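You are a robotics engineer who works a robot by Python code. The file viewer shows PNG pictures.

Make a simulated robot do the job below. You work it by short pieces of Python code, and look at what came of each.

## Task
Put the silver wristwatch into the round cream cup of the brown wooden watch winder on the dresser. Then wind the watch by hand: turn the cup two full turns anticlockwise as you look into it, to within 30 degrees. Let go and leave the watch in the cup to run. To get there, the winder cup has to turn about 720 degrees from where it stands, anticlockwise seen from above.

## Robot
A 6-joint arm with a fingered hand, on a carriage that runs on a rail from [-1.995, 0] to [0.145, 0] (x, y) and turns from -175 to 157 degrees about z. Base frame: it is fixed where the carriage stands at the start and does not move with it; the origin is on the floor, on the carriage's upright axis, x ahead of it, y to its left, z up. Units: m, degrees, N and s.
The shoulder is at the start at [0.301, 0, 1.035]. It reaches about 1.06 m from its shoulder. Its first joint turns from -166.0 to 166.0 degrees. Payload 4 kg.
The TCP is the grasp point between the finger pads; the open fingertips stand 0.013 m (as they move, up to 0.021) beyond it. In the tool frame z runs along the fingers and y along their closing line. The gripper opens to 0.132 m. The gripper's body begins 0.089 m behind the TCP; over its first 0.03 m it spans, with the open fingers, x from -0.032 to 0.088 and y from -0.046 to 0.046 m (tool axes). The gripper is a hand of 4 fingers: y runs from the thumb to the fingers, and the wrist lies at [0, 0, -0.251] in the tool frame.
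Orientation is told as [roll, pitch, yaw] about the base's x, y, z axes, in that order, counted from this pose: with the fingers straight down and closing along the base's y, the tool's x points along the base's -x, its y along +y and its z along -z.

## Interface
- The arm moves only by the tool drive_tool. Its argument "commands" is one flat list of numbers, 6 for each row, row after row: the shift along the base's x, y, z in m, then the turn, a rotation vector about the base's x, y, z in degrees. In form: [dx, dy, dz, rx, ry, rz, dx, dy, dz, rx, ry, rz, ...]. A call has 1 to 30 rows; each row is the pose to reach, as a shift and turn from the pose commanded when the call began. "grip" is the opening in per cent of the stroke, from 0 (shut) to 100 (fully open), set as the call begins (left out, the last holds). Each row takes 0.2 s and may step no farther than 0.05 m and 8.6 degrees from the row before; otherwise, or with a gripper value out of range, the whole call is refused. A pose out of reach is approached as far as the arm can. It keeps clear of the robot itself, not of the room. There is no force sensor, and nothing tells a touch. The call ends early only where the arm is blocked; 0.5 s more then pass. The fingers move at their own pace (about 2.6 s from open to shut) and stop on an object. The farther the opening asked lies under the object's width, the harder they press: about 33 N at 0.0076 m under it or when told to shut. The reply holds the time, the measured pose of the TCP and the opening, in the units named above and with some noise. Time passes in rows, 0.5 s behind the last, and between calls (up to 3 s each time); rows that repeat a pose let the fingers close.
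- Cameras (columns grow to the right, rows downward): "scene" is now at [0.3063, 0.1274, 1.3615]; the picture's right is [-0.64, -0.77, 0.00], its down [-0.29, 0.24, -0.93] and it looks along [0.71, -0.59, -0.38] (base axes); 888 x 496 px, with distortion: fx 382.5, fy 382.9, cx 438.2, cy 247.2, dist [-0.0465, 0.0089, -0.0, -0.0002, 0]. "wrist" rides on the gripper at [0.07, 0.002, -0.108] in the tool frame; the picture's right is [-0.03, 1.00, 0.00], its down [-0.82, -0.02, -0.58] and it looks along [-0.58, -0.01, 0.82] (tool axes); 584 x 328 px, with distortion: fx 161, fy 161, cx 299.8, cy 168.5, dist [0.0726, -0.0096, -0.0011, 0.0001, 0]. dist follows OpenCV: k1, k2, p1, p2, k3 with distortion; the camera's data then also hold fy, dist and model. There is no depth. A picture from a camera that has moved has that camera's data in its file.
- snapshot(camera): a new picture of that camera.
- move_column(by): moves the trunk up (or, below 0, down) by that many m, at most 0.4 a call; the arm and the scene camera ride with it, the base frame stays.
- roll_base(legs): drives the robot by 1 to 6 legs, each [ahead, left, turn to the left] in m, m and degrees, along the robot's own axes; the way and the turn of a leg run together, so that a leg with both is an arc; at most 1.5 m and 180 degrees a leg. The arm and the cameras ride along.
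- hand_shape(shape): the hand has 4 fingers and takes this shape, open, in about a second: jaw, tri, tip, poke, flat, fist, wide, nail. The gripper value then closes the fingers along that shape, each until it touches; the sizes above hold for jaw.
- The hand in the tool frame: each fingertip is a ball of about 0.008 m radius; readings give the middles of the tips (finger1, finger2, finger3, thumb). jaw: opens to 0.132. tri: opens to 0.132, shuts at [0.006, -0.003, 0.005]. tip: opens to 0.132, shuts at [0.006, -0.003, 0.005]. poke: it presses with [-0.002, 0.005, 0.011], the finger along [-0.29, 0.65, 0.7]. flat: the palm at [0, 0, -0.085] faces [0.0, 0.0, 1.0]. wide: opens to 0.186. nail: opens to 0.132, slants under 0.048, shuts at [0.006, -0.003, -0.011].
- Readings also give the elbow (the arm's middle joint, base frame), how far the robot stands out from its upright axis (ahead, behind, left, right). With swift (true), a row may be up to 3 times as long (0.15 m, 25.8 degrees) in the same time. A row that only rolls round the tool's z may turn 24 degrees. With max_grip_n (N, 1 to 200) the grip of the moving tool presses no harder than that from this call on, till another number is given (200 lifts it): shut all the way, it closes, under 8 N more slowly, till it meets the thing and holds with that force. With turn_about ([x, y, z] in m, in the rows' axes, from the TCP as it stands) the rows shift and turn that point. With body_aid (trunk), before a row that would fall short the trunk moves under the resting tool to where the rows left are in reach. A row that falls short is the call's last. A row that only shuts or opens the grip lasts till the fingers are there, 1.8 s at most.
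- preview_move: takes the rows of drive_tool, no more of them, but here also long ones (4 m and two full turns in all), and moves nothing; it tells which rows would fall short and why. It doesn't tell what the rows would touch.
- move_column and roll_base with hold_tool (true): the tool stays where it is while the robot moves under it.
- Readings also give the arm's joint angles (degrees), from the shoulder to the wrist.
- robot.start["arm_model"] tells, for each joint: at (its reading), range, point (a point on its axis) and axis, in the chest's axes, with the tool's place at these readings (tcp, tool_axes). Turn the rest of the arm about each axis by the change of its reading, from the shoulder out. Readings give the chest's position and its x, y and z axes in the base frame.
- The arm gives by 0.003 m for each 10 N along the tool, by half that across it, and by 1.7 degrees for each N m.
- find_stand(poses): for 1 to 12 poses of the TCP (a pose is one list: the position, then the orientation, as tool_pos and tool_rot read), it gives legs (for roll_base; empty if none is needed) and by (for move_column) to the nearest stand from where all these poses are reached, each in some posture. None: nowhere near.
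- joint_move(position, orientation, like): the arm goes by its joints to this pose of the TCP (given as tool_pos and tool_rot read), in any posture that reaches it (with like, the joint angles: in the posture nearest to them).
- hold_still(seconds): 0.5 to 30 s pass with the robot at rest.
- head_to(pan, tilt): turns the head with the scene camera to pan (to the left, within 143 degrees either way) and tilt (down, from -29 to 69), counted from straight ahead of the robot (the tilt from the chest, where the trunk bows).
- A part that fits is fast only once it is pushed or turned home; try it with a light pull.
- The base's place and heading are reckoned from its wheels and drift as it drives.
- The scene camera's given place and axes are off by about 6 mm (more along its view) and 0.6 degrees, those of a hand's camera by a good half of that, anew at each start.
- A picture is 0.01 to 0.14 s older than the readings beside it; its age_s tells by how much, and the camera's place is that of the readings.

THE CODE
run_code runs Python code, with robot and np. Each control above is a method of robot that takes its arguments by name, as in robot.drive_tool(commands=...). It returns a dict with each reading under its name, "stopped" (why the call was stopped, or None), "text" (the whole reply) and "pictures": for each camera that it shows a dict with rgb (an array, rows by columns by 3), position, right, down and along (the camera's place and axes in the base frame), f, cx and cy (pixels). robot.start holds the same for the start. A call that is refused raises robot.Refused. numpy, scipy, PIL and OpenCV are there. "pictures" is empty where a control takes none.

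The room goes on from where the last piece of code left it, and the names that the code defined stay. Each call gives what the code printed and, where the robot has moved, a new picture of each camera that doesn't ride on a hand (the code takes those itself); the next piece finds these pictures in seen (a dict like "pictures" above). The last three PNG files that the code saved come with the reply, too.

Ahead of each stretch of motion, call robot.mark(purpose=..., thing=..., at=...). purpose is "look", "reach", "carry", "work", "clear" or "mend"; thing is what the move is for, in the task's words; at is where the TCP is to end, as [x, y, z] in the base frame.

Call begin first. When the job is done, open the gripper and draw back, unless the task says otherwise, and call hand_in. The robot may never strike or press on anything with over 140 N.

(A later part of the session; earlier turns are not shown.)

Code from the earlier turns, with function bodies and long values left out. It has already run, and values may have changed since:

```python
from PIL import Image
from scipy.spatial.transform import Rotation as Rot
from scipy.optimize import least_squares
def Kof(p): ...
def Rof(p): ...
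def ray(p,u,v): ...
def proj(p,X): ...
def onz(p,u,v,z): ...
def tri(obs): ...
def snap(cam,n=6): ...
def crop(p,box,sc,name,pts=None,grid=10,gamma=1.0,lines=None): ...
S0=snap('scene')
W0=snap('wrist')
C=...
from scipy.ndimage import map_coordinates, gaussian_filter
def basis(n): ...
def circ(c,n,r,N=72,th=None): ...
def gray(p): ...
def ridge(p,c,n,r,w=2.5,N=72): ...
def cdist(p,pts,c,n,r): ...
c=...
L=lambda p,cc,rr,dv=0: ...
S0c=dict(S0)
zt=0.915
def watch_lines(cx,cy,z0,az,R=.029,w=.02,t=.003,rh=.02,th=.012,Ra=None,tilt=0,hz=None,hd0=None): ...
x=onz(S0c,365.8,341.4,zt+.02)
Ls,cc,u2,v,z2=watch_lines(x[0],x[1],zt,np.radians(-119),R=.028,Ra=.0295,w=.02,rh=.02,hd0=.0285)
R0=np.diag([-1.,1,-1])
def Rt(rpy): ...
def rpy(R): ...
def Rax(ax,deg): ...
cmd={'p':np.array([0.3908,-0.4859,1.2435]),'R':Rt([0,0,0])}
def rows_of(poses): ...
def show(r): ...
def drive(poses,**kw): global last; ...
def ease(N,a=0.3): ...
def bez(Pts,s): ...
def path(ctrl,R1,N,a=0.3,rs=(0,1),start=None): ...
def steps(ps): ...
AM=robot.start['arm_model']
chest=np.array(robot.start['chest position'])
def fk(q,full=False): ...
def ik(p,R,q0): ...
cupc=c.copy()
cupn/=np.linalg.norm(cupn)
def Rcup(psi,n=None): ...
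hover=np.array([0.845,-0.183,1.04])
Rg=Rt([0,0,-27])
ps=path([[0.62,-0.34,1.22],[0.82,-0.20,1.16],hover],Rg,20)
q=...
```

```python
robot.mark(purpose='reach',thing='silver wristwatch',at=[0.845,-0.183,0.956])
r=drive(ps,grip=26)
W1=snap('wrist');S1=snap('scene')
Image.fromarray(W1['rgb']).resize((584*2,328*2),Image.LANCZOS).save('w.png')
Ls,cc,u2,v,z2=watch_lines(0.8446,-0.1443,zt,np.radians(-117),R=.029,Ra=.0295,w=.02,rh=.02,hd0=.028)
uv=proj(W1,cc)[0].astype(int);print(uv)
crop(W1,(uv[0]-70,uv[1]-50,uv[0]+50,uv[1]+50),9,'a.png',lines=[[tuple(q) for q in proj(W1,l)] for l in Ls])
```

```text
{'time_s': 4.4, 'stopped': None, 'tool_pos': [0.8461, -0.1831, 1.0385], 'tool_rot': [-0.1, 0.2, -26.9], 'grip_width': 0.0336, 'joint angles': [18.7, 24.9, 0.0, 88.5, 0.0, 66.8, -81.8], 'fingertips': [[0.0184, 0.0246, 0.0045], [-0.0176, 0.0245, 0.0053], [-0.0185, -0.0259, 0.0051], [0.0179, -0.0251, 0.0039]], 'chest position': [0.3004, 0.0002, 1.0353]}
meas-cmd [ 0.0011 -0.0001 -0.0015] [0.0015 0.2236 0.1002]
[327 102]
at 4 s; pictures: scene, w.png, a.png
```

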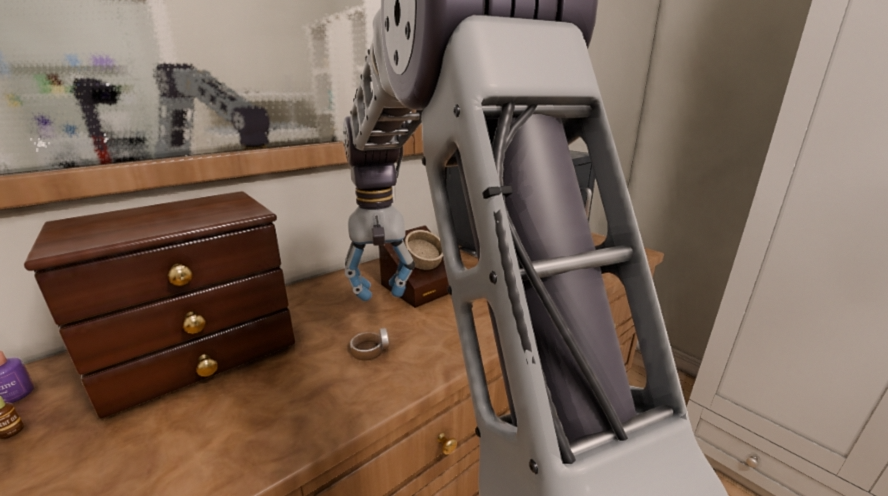

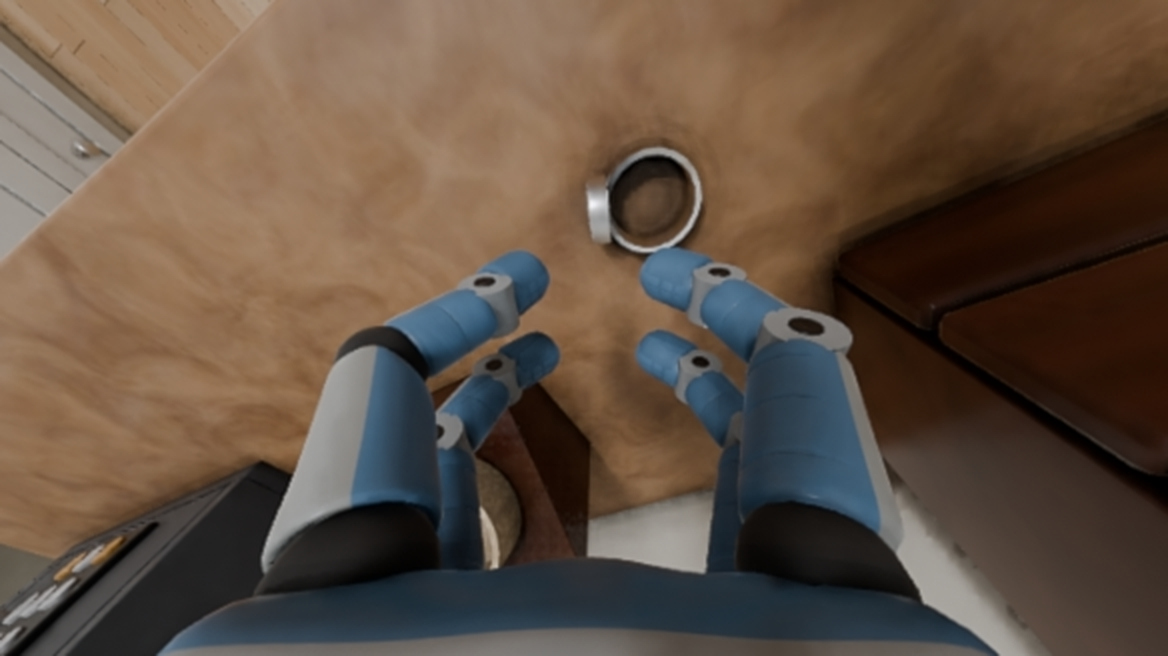

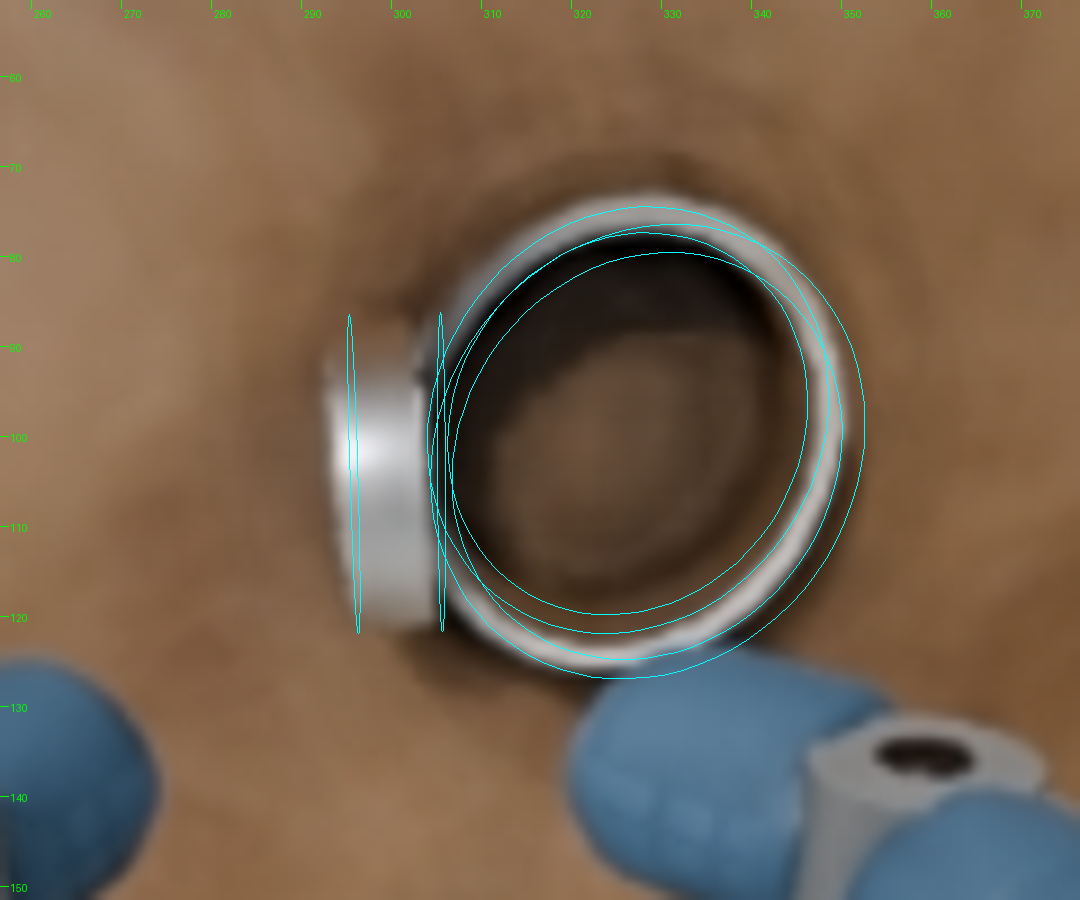

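```python
def toolpose(p):
    # tool pose implied by a wrist picture's camera data
    R=Rof(p).T@CamR; return np.array(p['position'])-R@CamT,R
CamR=Rof(W0)@Rt([0,0,0]); CamT=Rt([0,0,0]).T@(W0['position']-np.array(robot.start['tool_pos']))
print(CamR,CamT); tp,tR=toolpose(W1);print(tp,rpy(tR),W1['position'])
def sph(p,X,r):
    d=np.array(X)-p['position'];D=np.linalg.norm(d);d/=D
    return [tuple(q) for q in proj(p,circ(np.array(X)-d*r*r/D,d+1e-9,r*np.sqrt(1-r*r/D/D),N=48,th=np.linspace(0,2*np.pi,49)))]
tips=[[.018,.025,.005],[-.018,.025,.005],[-.018,-.025,.005],[.018,-.025,.005]]
crop(W1,(225,110,375,210),7,'a.png',lines=[sph(W1,tp+tR@np.array(t),.008) for t in tips])
crop(S1,(335,215,425,365),7,'b.png',lines=[sph(S0c,tp+tR@np.array(t),.008) for t in tips])
# ring top edge
cz=np.array([0.8446,-0.1443,0.935]);up=np.array([0,0,1.])
ra=ridge(W1,cz-[.001,.001,0],up,.0285,w=4);rb=ridge(S0c,cz,up,.0275,w=2)
ra=ra[(ra[:,0]>309)&~((ra[:,1]>119)&(ra[:,0]>322)&(ra[:,0]<340))];rb=rb[(rb[:,0]<377)]
def res(x): return np.r_[cdist(W1,ra,x[:3],[x[4],x[5],1],x[3]),cdist(S0c,rb,x[:3],[x[4],x[5],1],x[3])]
o=least_squares(res,np.r_[cz,.028,0,0],loss='soft_l1',f_scale=.3,x_scale=[.001]*4+[.02]*2);print(o.x,np.std(o.fun))
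crop(W1,(280,62,365,135),12,'c.png',pts=ra,lines=[[tuple(q) for q in proj(W1,circ(o.x[:3],[o.x[4],o.x[5],1],o.x[3]))]])
for uv in [(292.7,92),(293,101),(295,117),(303,92),(303.5,101),(305,118)]: print(uv,onz(W1,*uv,.955),onz(W1,*uv,.945))
```

```text
[[-0.0247  0.9997  0.001 ]
 [-0.8155 -0.0196 -0.5784]
 [-0.5782 -0.0152  0.8157]] [ 0.0715 -0.0001 -0.1092]
[ 0.8466 -0.183   1.0372] [  0.0751   0.3514 -26.8885] [ 0.7833 -0.1512  1.1468]
[ 0.8404 -0.1458  0.9382  0.0275  0.0044  0.0532] 0.6657388958476596
(292.7, 92) [ 0.8093 -0.1739  0.955 ] [ 0.8106 -0.175   0.945 ]
(293, 101) [ 0.8172 -0.178   0.955 ] [ 0.819  -0.1794  0.945 ]
(295, 117) [ 0.8335 -0.1846  0.955 ] [ 0.8361 -0.1864  0.945 ]
(303, 92) [ 0.8145 -0.1641  0.955 ] [ 0.8162 -0.1648  0.945 ]
(303.5, 101) [ 0.8227 -0.1677  0.955 ] [ 0.8248 -0.1686  0.945 ]
(305, 118) [ 0.8401 -0.1748  0.955 ] [ 0.8431 -0.176   0.945 ]
at 4 s; pictures: a.png, b.png, c.png
```

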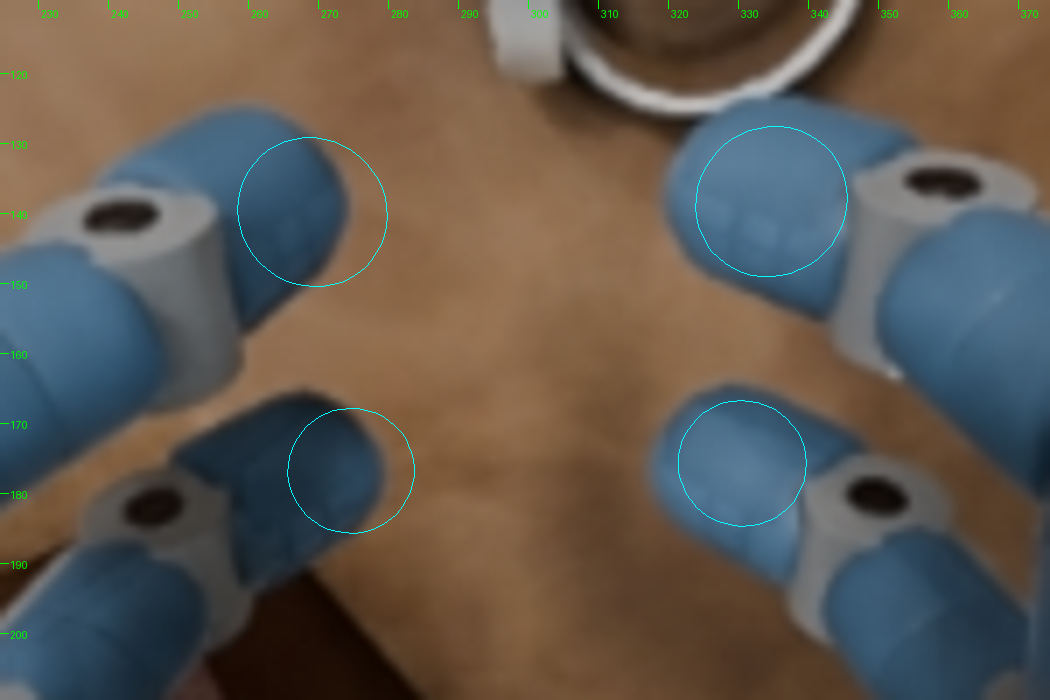

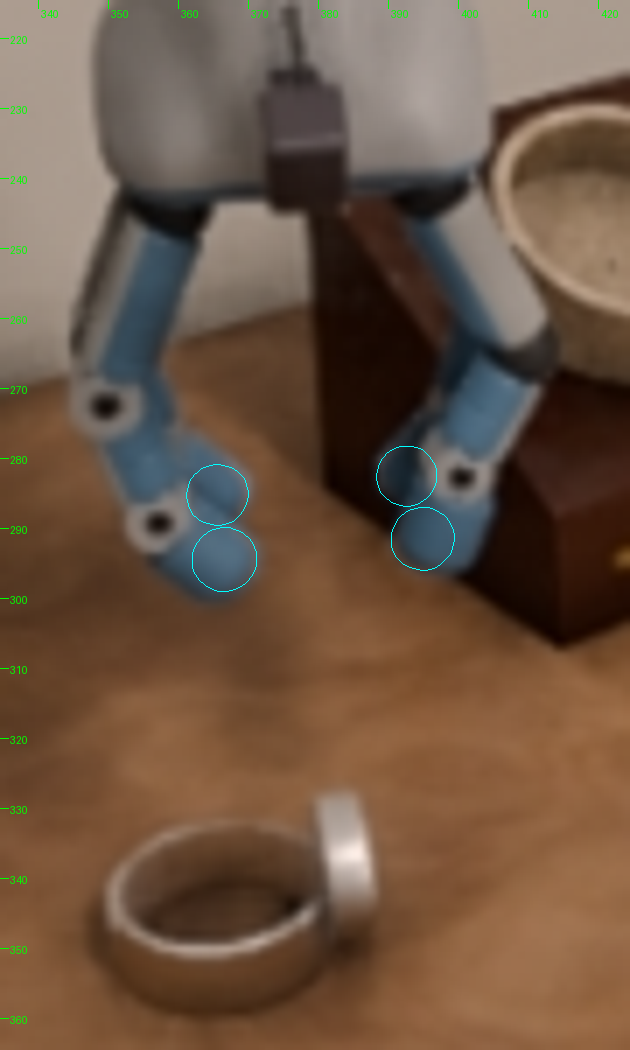

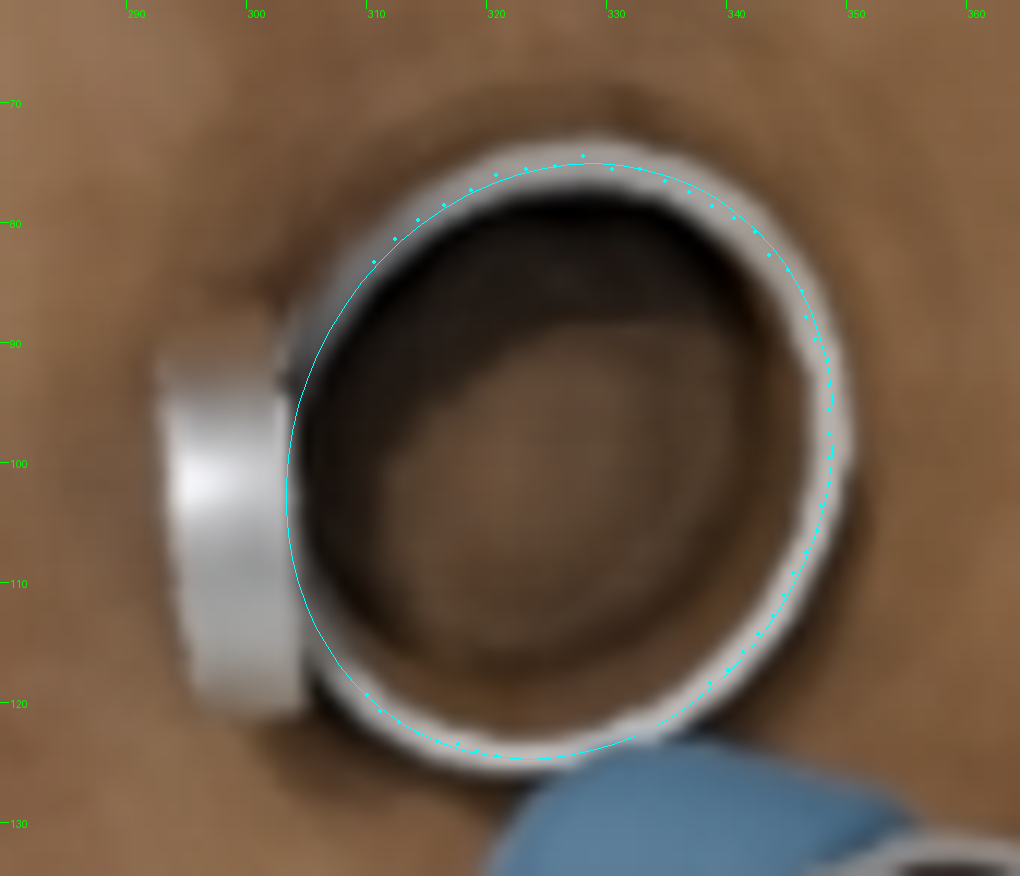

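```python
def fixw(p):
    q=dict(p);tp,tR=toolpose(p);q['position']=np.array(p['position'])+tR@np.array([0,0.0036,0]);return q
W1c=fixw(W1);W0c=fixw(W0)
def res(x): return np.r_[cdist(W1c,ra,x[:3],[0,0,1],x[3]),cdist(S0c,rb,x[:3],[0,0,1],x[3])]
o=least_squares(res,np.r_[cz,.028],loss='soft_l1',f_scale=.3,x_scale=[.001]*4);print(o.x,np.std(o.fun))
rc=o.x[:3]
print('ring top centre in scene',proj(S0c,rc),'fit-free',tri([(S0c,365.6,341.2),(W1c,*proj(W1c,rc)[0])]))
az=np.radians(-114.5)
Ls,cc,u2,v,z2=watch_lines(rc[0],rc[1],rc[2]-.02,az,R=.029,Ra=.029,w=.02,rh=.02,hd0=.0275,th=.012)
crop(W1c,(280,62,365,135),12,'a.png',lines=[[tuple(q) for q in proj(W1c,l)] for l in Ls],gamma=.8)
crop(S0c,(340,318,400,368),16,'c.png',gamma=0.8,lines=[[tuple(q) for q in proj(S0c,l)] for l in Ls])
for k,(a,b) in C.items(): print(k,*tri([(S0c,*a),(W0c,*b)]))
```

```text
[ 0.8417 -0.1433  0.9383  0.0276] 0.19809334749569668
ring top centre in scene [[365.969  340.8458]] fit-free (array([ 0.8421, -0.143 ,  0.9374]), [array([0.2, 0. ]), array([0.2, 0. ])])
flb [ 0.909  -0.3034  0.9181] [array([0., 0.]), array([0., 0.])]
frb [ 0.907  -0.4424  0.9196] [array([-0. , -0.1]), array([-0. , -0.1])]
flt [ 0.9085 -0.3031  0.9662] [array([0., 0.]), array([0., 0.])]
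frt [ 0.9063 -0.4423  0.9663] [array([0.1, 0.2]), array([0. , 0.1])]
blt [ 1.049  -0.303   1.0435] [array([0., 0.]), array([0., 0.])]
brt [ 1.0477 -0.443   1.0447] [array([0.1, 0.3]), array([0. , 0.2])]
knob [ 0.9038 -0.414   0.9437] [array([-0., -0.]), array([-0., -0.])]
rimc [ 0.9586 -0.372   1.0347] [array([0. , 0.1]), array([0., 0.])]
at 4 s; pictures: a.png, c.png
```

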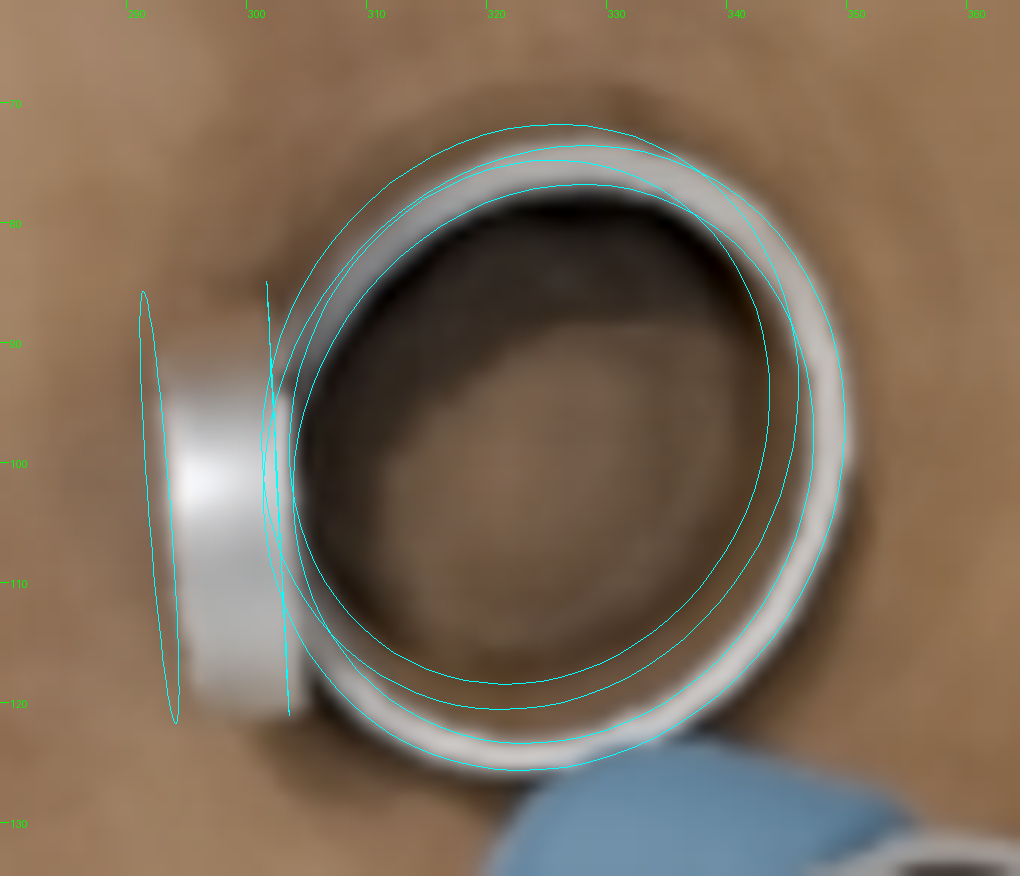

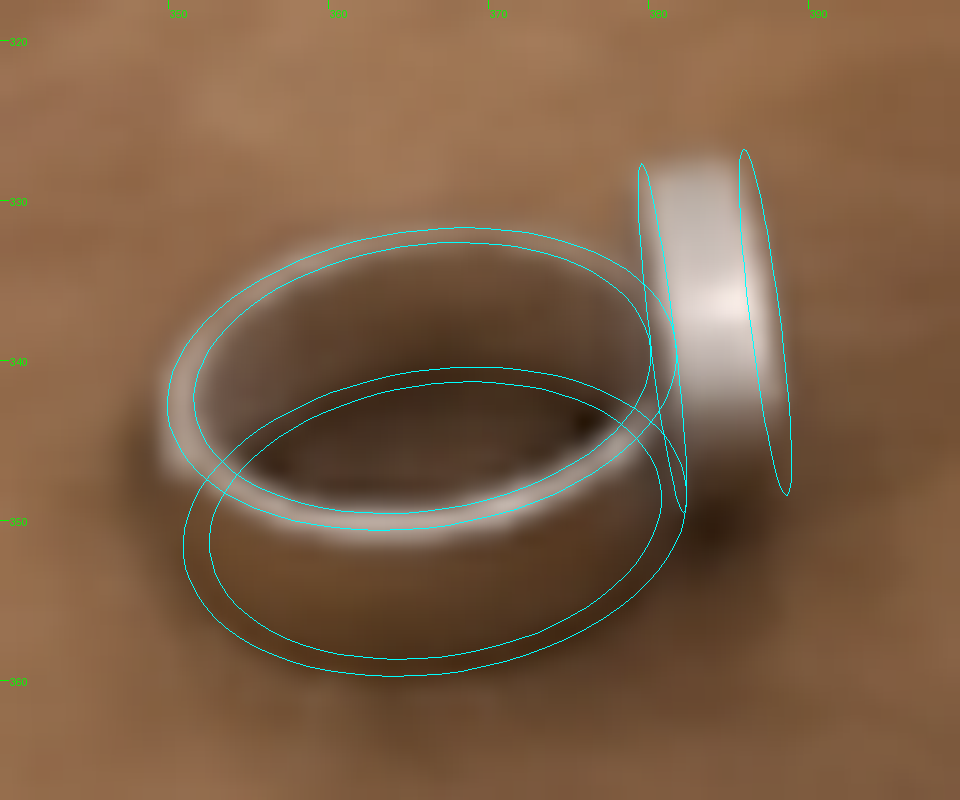

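```python
cmd['p']=np.array([0.8460,-0.1831,1.0386])
Rg=Rt([0,0,-24.5]);pg=np.array([0.8444,-0.1808,0.9545])
robot.mark(purpose='reach',thing='silver wristwatch',at=pg.tolist())
r=drive(path([[pg[0],pg[1],1.0],pg],Rg,8,a=.35,rs=(0,.6)))
W2=snap('wrist');S2=snap('scene');W2c=fixw(W2)
Ls,cc,u2,v,z2=watch_lines(rc[0],rc[1],rc[2]-.02,az,R=.029,Ra=.029,w=.02,rh=.0195,hd0=.027,th=.0115)
crop(W2c,(235,95,385,205),7,'a.png',lines=[[tuple(q) for q in proj(W2c,l)] for l in Ls],gamma=.8)
crop(S2,(335,290,425,370),11,'b.png',gamma=.8)
```

```text
{'time_s': 6.4, 'stopped': None, 'tool_pos': [0.8434, -0.1816, 0.9552], 'tool_rot': [0.0, 0.2, -24.7], 'grip_width': 0.0336, 'joint angles': [18.4, 28.9, 0.0, 95.7, 0.0, 55.6, -83.8], 'fingertips': [[0.0184, 0.0246, 0.0045], [-0.0176, 0.0245, 0.0053], [-0.0185, -0.0259, 0.0051], [0.0179, -0.0251, 0.0039]], 'chest position': [0.3004, 0.0002, 1.0353]}
meas-cmd [-0.001  -0.0008  0.0007] [ 0.0833  0.1818 -0.2   ]
at 6 s; pictures: scene, a.png, b.png
```

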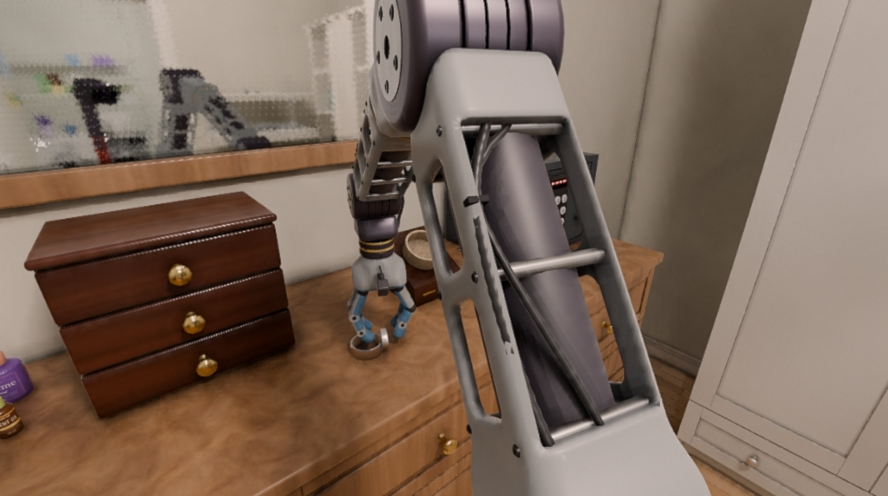

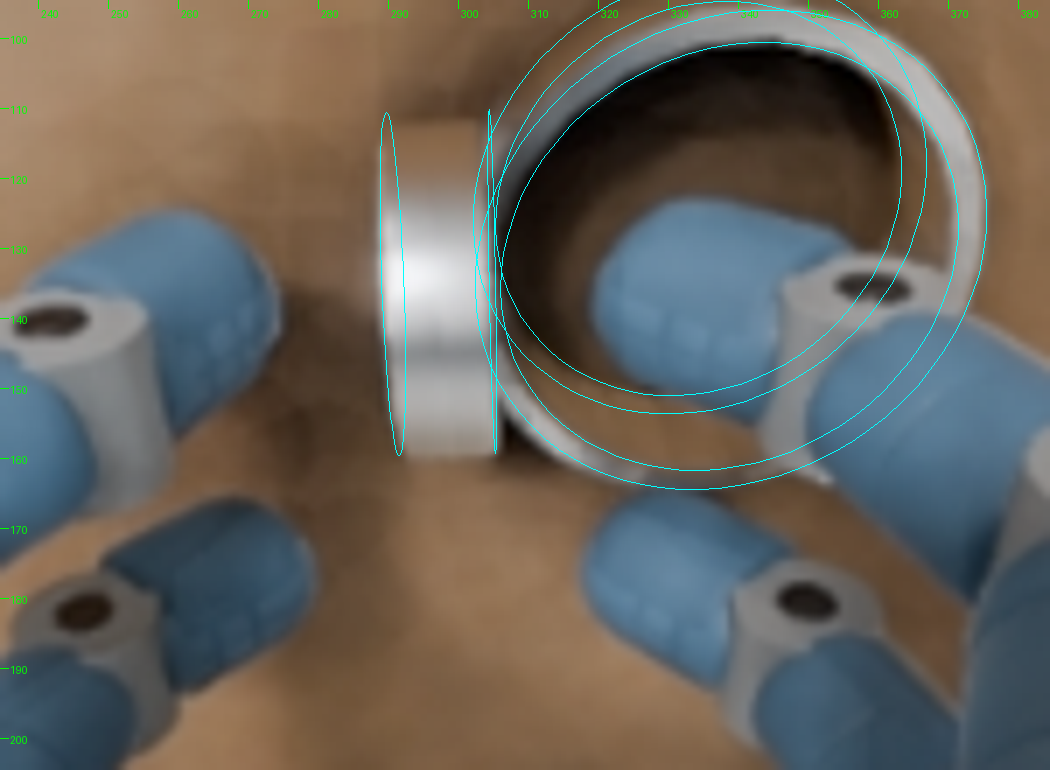

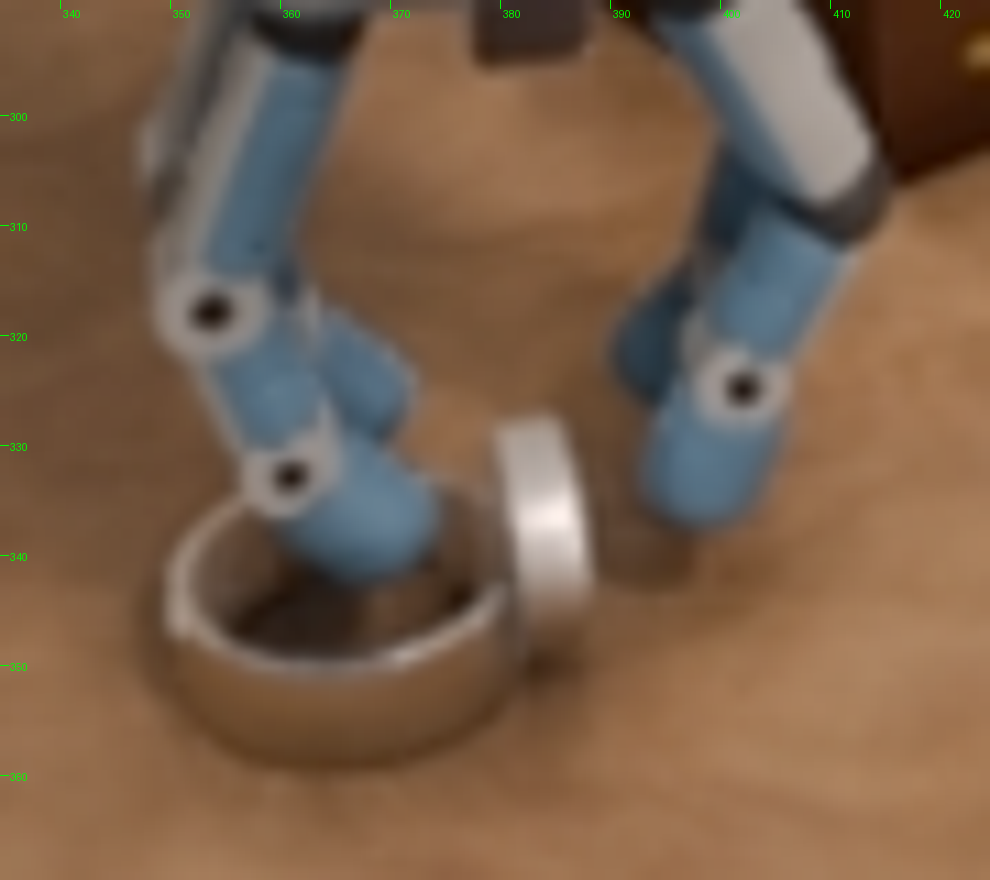

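```python
r=drive([(cmd['p'],cmd['R'])],grip=0,max_grip_n=18)
W3=snap('wrist');S3=snap('scene')
crop(W3,(235,85,385,205),7,'a.png',gamma=.8)
crop(S3,(335,290,425,370),11,'b.png',gamma=.8)
```

```text
{'time_s': 7.9, 'stopped': None, 'tool_pos': [0.8433, -0.1815, 0.9554], 'tool_rot': [0.0, 0.2, -24.7], 'grip_width': 0.0049, 'joint angles': [18.4, 28.9, 0.0, 95.7, 0.0, 55.7, -83.8], 'fingertips': [[0.0179, 0.0118, 0.0054], [-0.0181, 0.006, 0.0054], [-0.0181, -0.0077, 0.006], [0.019, -0.011, 0.005]], 'chest position': [0.3004, 0.0002, 1.0353]}
meas-cmd [-0.0011 -0.0007  0.0009] [ 0.0833  0.1818 -0.2   ]
at 8 s; pictures: scene, a.png, b.png
```

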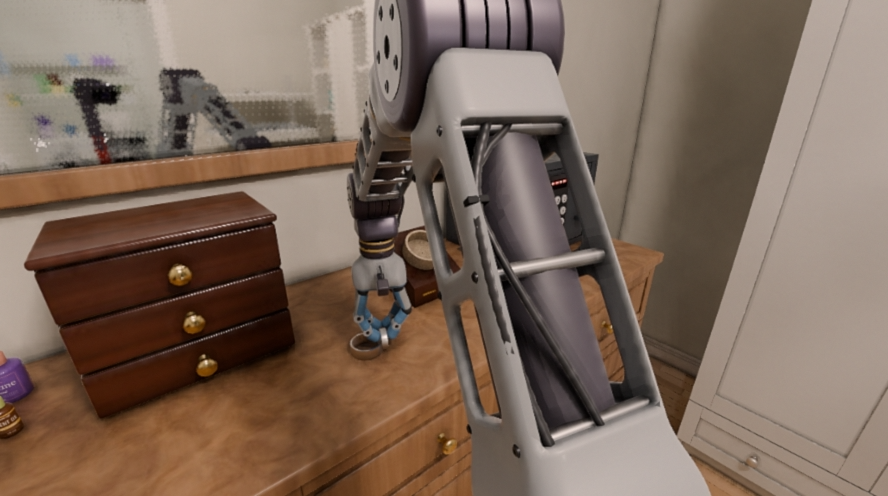

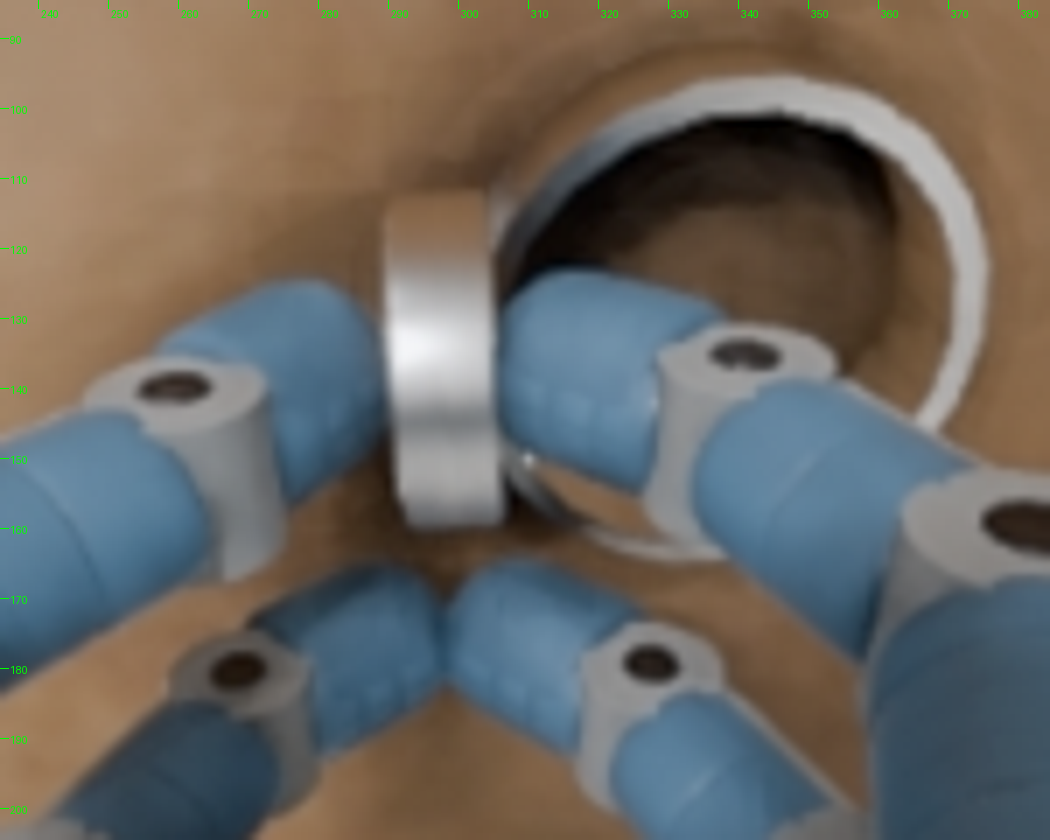

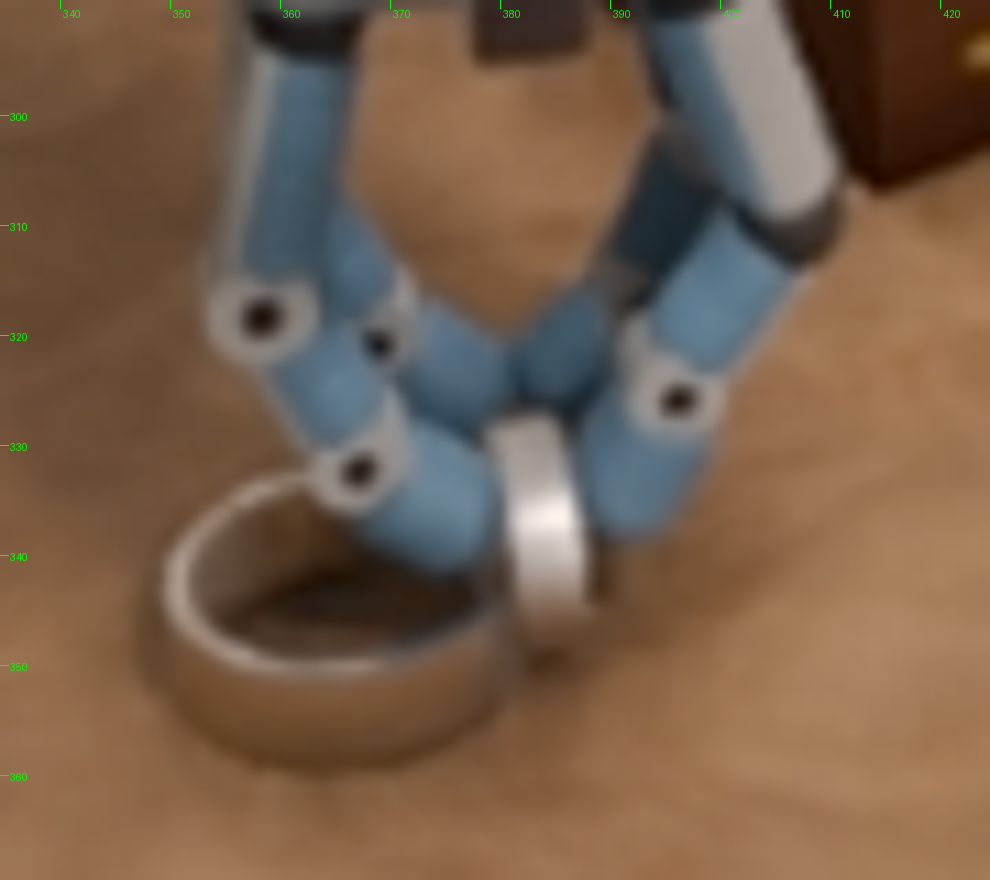

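```python
cupc=np.array([0.9586,-0.372,1.0347])
Rp=Rcup(-90);cin=np.array([0.0175,0.029,0])
def place_p(h,R=None,c=None): # TCP h above the rim plane
    R=Rp if R is None else R; c=cupc if c is None else c
    return c-R@cin+cupn*h
robot.mark(purpose='carry',thing='silver wristwatch',at=place_p(0.016).tolist())
r=drive(path([cmd['p']+[0,0,0.03]],cmd['R'],4,a=.4))
W4=snap('wrist');S4=snap('scene')
crop(W4,(235,85,385,205),7,'a.png',gamma=.8)
crop(S4,(335,280,425,360),11,'b.png',gamma=.8)
```

```text
{'time_s': 9.2, 'stopped': None, 'tool_pos': [0.8421, -0.1815, 0.986], 'tool_rot': [0.0, 0.2, -24.7], 'grip_width': 0.0056, 'joint angles': [18.6, 27.0, 0.0, 93.7, 0.0, 59.5, -83.9], 'fingertips': [[0.0182, 0.0092, 0.0049], [-0.0186, 0.0048, 0.0043], [-0.0182, -0.0048, 0.0044], [0.0177, -0.0102, 0.004]], 'chest position': [0.3003, 0.0002, 1.0353]}
meas-cmd [-0.0023 -0.0007  0.0015] [ 0.0833  0.1818 -0.2   ]
at 9 s; pictures: scene, a.png, b.png
```

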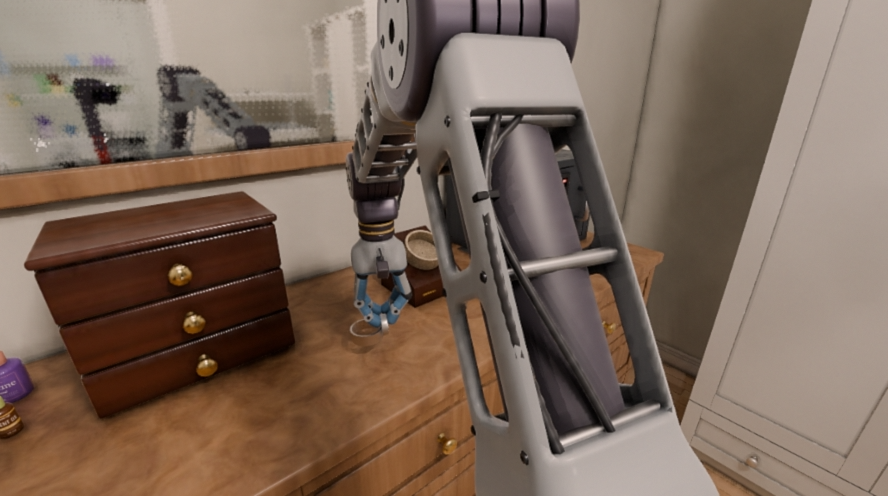

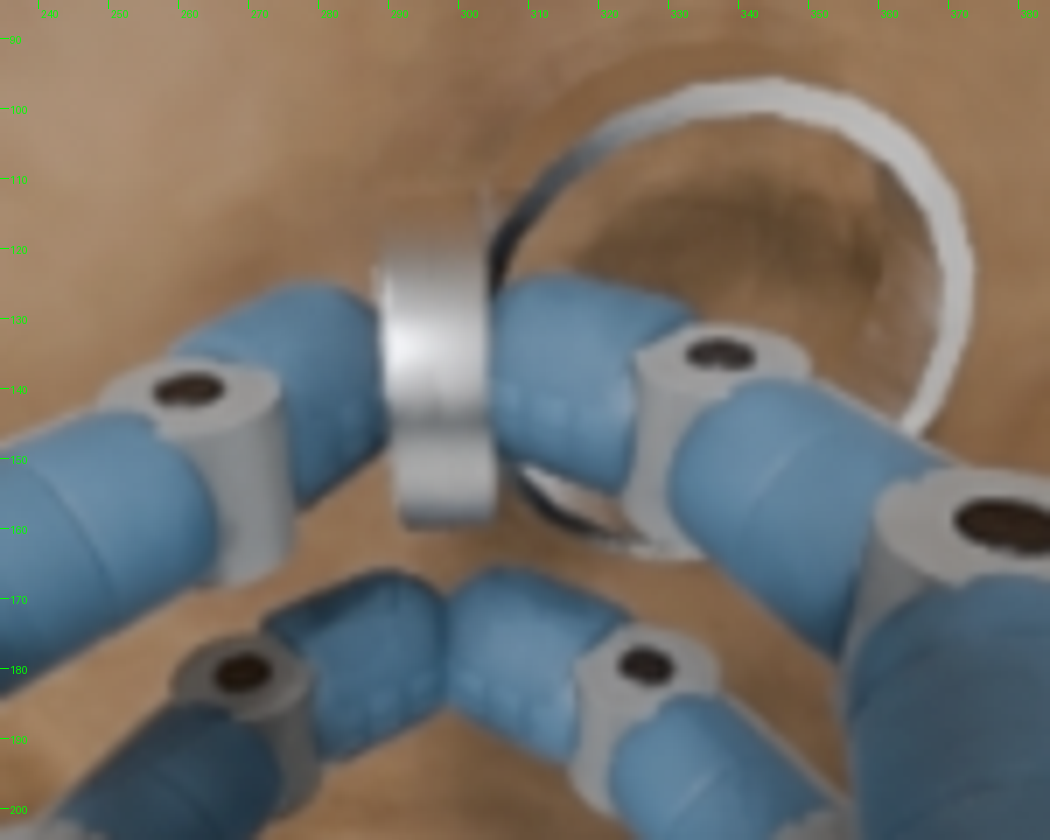

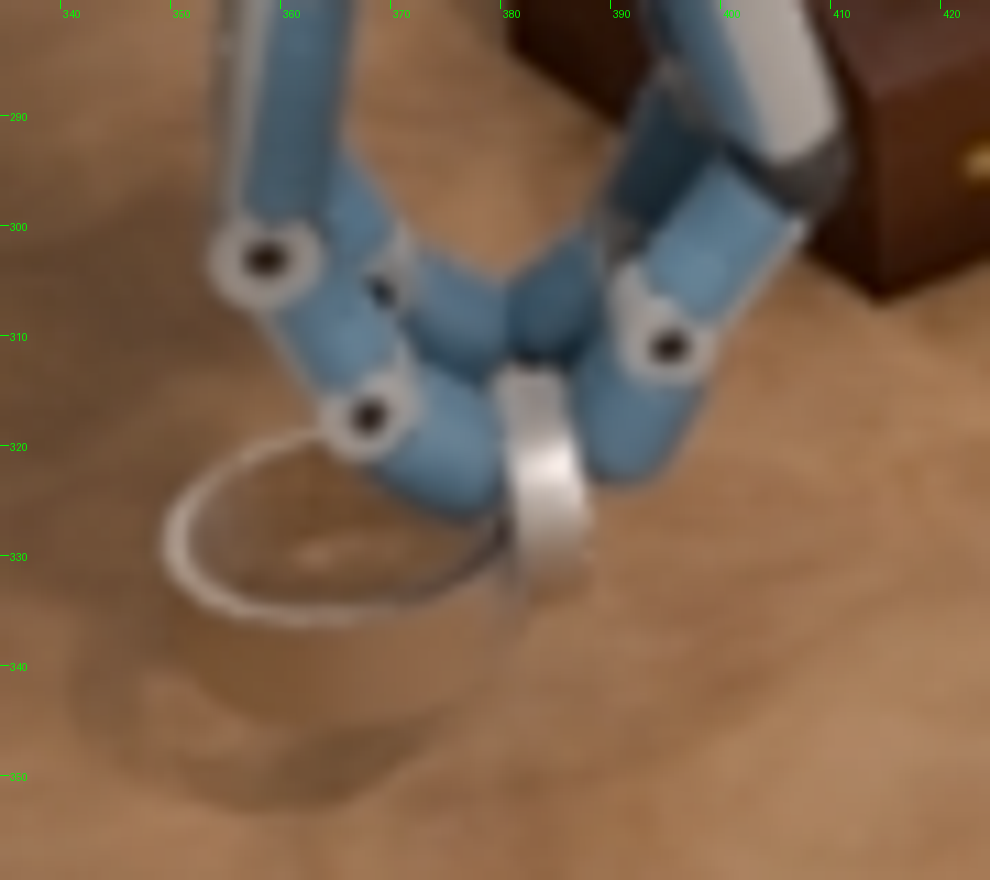

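```python
cmd['p']=cmd['p']+np.array([-0.001,0,0.0014])
ph=place_p(0.062);print(ph)
ps=path([cmd['p']+[0,0,0.13],ph+cupn*0.09+[0,0.05,0],ph+cupn*0.05,ph],Rp,18,a=.3,rs=(.08,.85));print(steps(ps))
Wt=np.vstack([circ([0.0175,0.034,0.039],[0,0,1],.03,24),[[-.002,-.005,.02],[.037,-.005,.02],[.0175,-.005,.037],[-.018,0,.013]]])
for p_,R_ in ps:
    X=p_+Wt@R_.T;d=X-cupc;h=d@cupn;rr=np.linalg.norm(d-np.outer(h,cupn),axis=1)
    dc=np.hypot(np.maximum(rr-.048,0),np.maximum(h,0)).min()
    db=np.linalg.norm(np.c_[np.maximum(.906-X[:,0],0),np.maximum(X[:,1]+.303,0),np.maximum(h+.04,0)],axis=1).min()
    print(p_,round(dc,3),round(db,3))
r=drive(ps)
W5=snap('wrist');S5=snap('scene');W5c=fixw(W5)
Lc=lambda p,cc,rr,n=None:[tuple(q) for q in proj(p,circ(cc,cupn if n is None else n,rr,th=np.linspace(0,2*np.pi,73)))]
Image.fromarray(W5['rgb']).resize((584*2,328*2),Image.LANCZOS).save('w.png')
crop(W5c,(245,55,395,185),7,'a.png',gamma=.8,lines=[Lc(W5c,cupc,.0475),Lc(W5c,cupc,.0425),Lc(W5c,cupc-cupn*.027,.0425)])
```

```text
[ 0.9032 -0.3892  1.075 ]
(np.float64(0.025205987657881852), np.float64(7.313482110345047))
[ 0.8434 -0.1808  0.9882] 0.169 0.129
[ 0.8434 -0.1811  0.9952] 0.167 0.131
[ 0.8436 -0.1824  1.0068] 0.163 0.133
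[ 0.844  -0.186   1.0228] 0.157 0.136
[ 0.8448 -0.1936  1.0423] 0.149 0.138
[ 0.8464 -0.2066  1.0634] 0.139 0.137
[ 0.8486 -0.2237  1.0818] 0.129 0.131
[ 0.8514 -0.2436  1.097 ] 0.116 0.125
[ 0.8548 -0.2657  1.1087] 0.099 0.119
[ 0.859  -0.2892  1.1168] 0.086 0.117
[ 0.8639 -0.3135  1.1211] 0.079 0.117
[ 0.87   -0.3379  1.121 ] 0.076 0.116
[ 0.8777 -0.3608  1.1152] 0.07 0.11
[ 0.8858 -0.377   1.1047] 0.058 0.098
[ 0.8931 -0.3854  1.0929] 0.044 0.084
[ 0.8987 -0.3885  1.0831] 0.032 0.072
[ 0.9021 -0.3892  1.077 ] 0.025 0.065
[ 0.9032 -0.3892  1.075 ] 0.023 0.063
{'time_s': 13.2, 'stopped': None, 'tool_pos': [0.9033, -0.3888, 1.0747], 'tool_rot': [29.1, -0.2, -90.2], 'grip_width': 0.0056, 'joint angles': [38.9, 30.4, 0.0, 78.7, 23.2, 49.7, -50.6], 'fingertips': [[0.0182, 0.0092, 0.0049], [-0.0186, 0.0048, 0.0043], [-0.0182, -0.0048, 0.0044], [0.0177, -0.0102, 0.004]], 'chest position': [0.3004, 0.0002, 1.0353]}
meas-cmd [ 0.0001  0.0004 -0.0003] [ 0.0861 -0.1513 -0.1254]
at 13 s; pictures: scene, w.png, a.png
```

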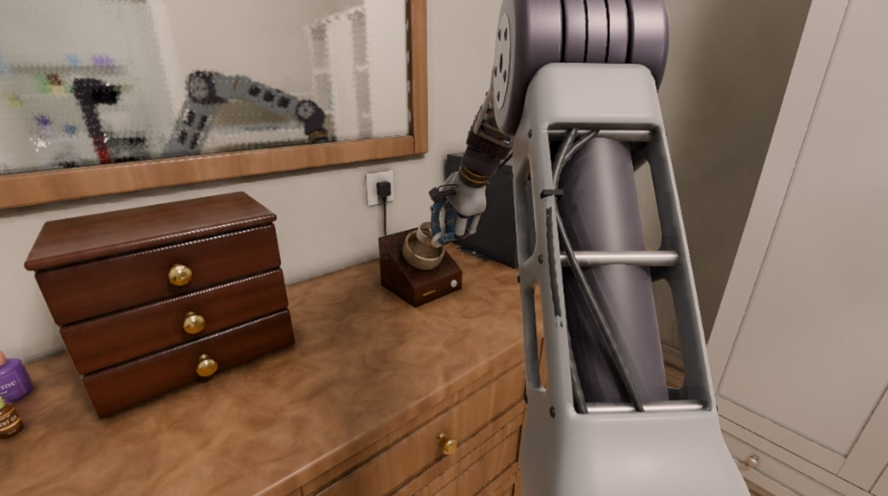

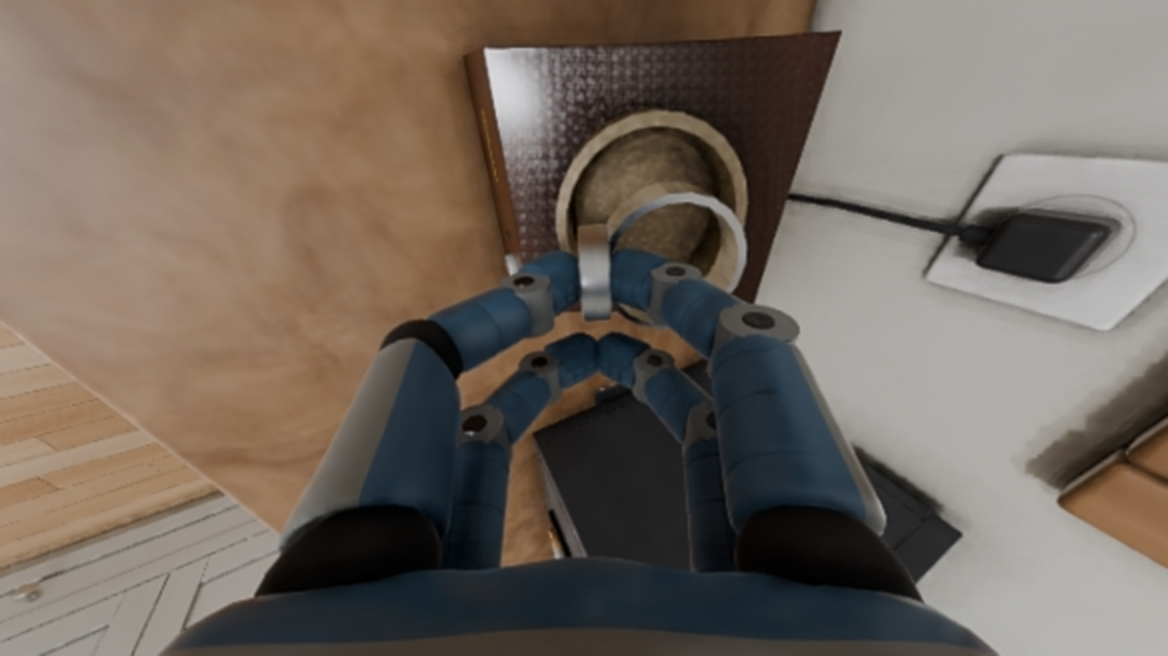

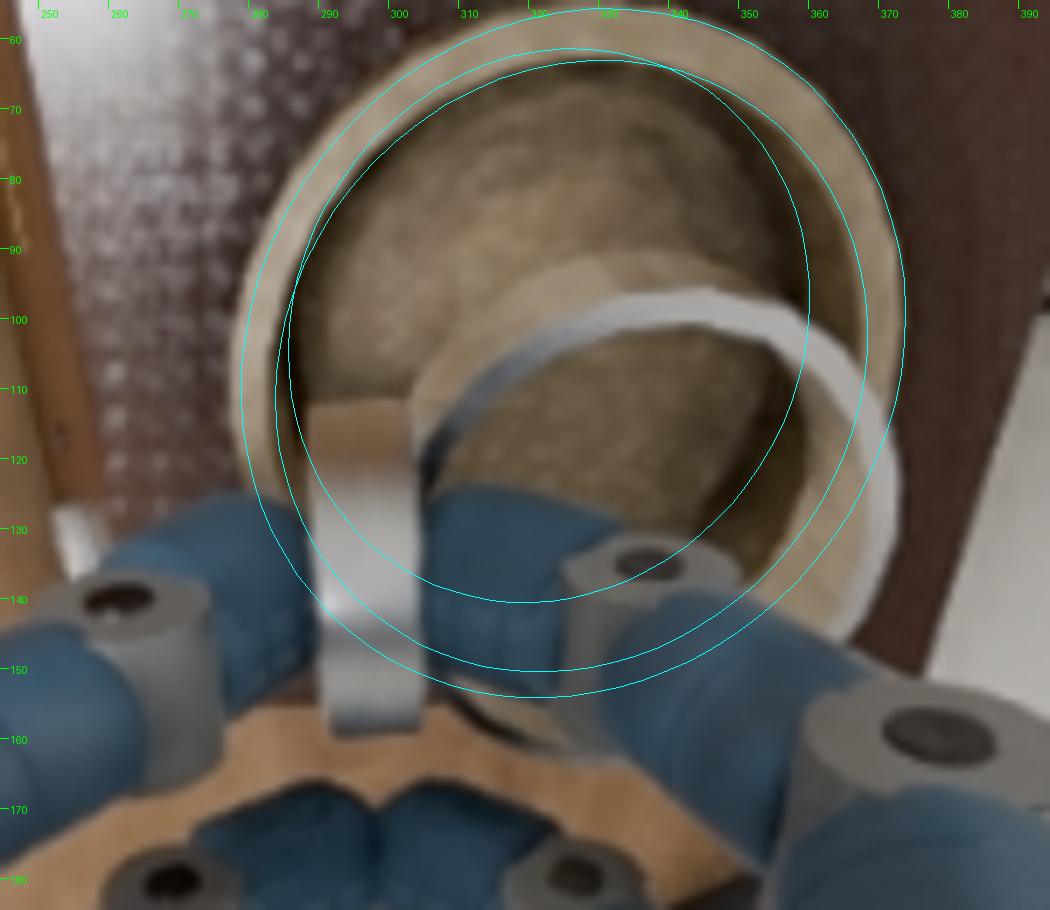

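```python
def edges(p,c,n,r,sign,w=3,N=120,ch=None,keep=None,thr=6):
    g=gaussian_filter(gray(p) if ch is None else ch(p['rgb'].astype(float)),0.5);uv=proj(p,circ(c,n,r,N));c2=proj(p,c)[0];out=[]
    for i in range(N):
        t=uv[(i+1)%N]-uv[i-1];nn=np.array([t[1],-t[0]]);nn/=np.linalg.norm(nn)
        if nn@(uv[i]-c2)<0: nn=-nn
        if keep is not None and not keep(*uv[i]): continue
        s=np.linspace(-w,w,61);q=uv[i]+np.outer(s,nn);v=np.gradient(map_coordinates(g,[q[:,1],q[:,0]],order=3),s)*sign
        j=v.argmax()
        if 3<j<57 and v[j]>thr: out.append(q[j])
    return np.array(out)
eo=edges(W5c,cupc,cupn,.048,-1,keep=lambda u,v:v<108 or (u<285 and v<122));ei=edges(W5c,cupc,cupn,.0425,1,keep=lambda u,v:v<96 or (u<286 and v<120))
rs_=ridge(S0c,cupc,cupn,.045,w=1.5);rw_=ridge(W0c,cupc,cupn,.045,w=1.5)
def res(x):
    nv=[x[3],x[4],1.];rm=(x[5]+x[6])/2
    return np.r_[cdist(W5c,eo,x[:3],nv,x[5]),cdist(W5c,ei,x[:3],nv,x[6]),cdist(S0c,rs_+x[7:9],x[:3],nv,rm),cdist(W0c,rw_+x[9:11],x[:3],nv,rm),x[7:11]*.4]
o=least_squares(res,np.r_[cupc,cupn[:2]/cupn[2],.048,.0425,0,0,0,0],loss='soft_l1',f_scale=.3,x_scale=[.001]*3+[.02]*2+[.001]*2+[1]*4)
nv=np.r_[o.x[3:5],1];nv/=np.linalg.norm(nv);print(o.x,nv,np.degrees(np.arccos(nv[2])),np.std(o.fun))
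crop(W5c,(265,45,385,165),8,'a.png',gamma=.8,pts=np.vstack([eo,ei]),lines=[Lc(W5c,o.x[:3],o.x[5],nv),Lc(W5c,o.x[:3],o.x[6],nv),Lc(W5c,o.x[:3]-nv*.027,o.x[6],nv)])
crop(W5c,(220,5,430,165),5,'b.png',gamma=.7)
crop(S5,(395,190,475,280),11,'c.png',gamma=.7)
```

```text
[ 0.956  -0.371   1.0364 -0.5418  0.0121  0.0472  0.042  -0.2394  0.1906
  0.3471 -0.1335] [-0.4764  0.0107  0.8792] 28.456511610521016 0.12891058403665256
at 13 s; pictures: a.png, b.png, c.png
```

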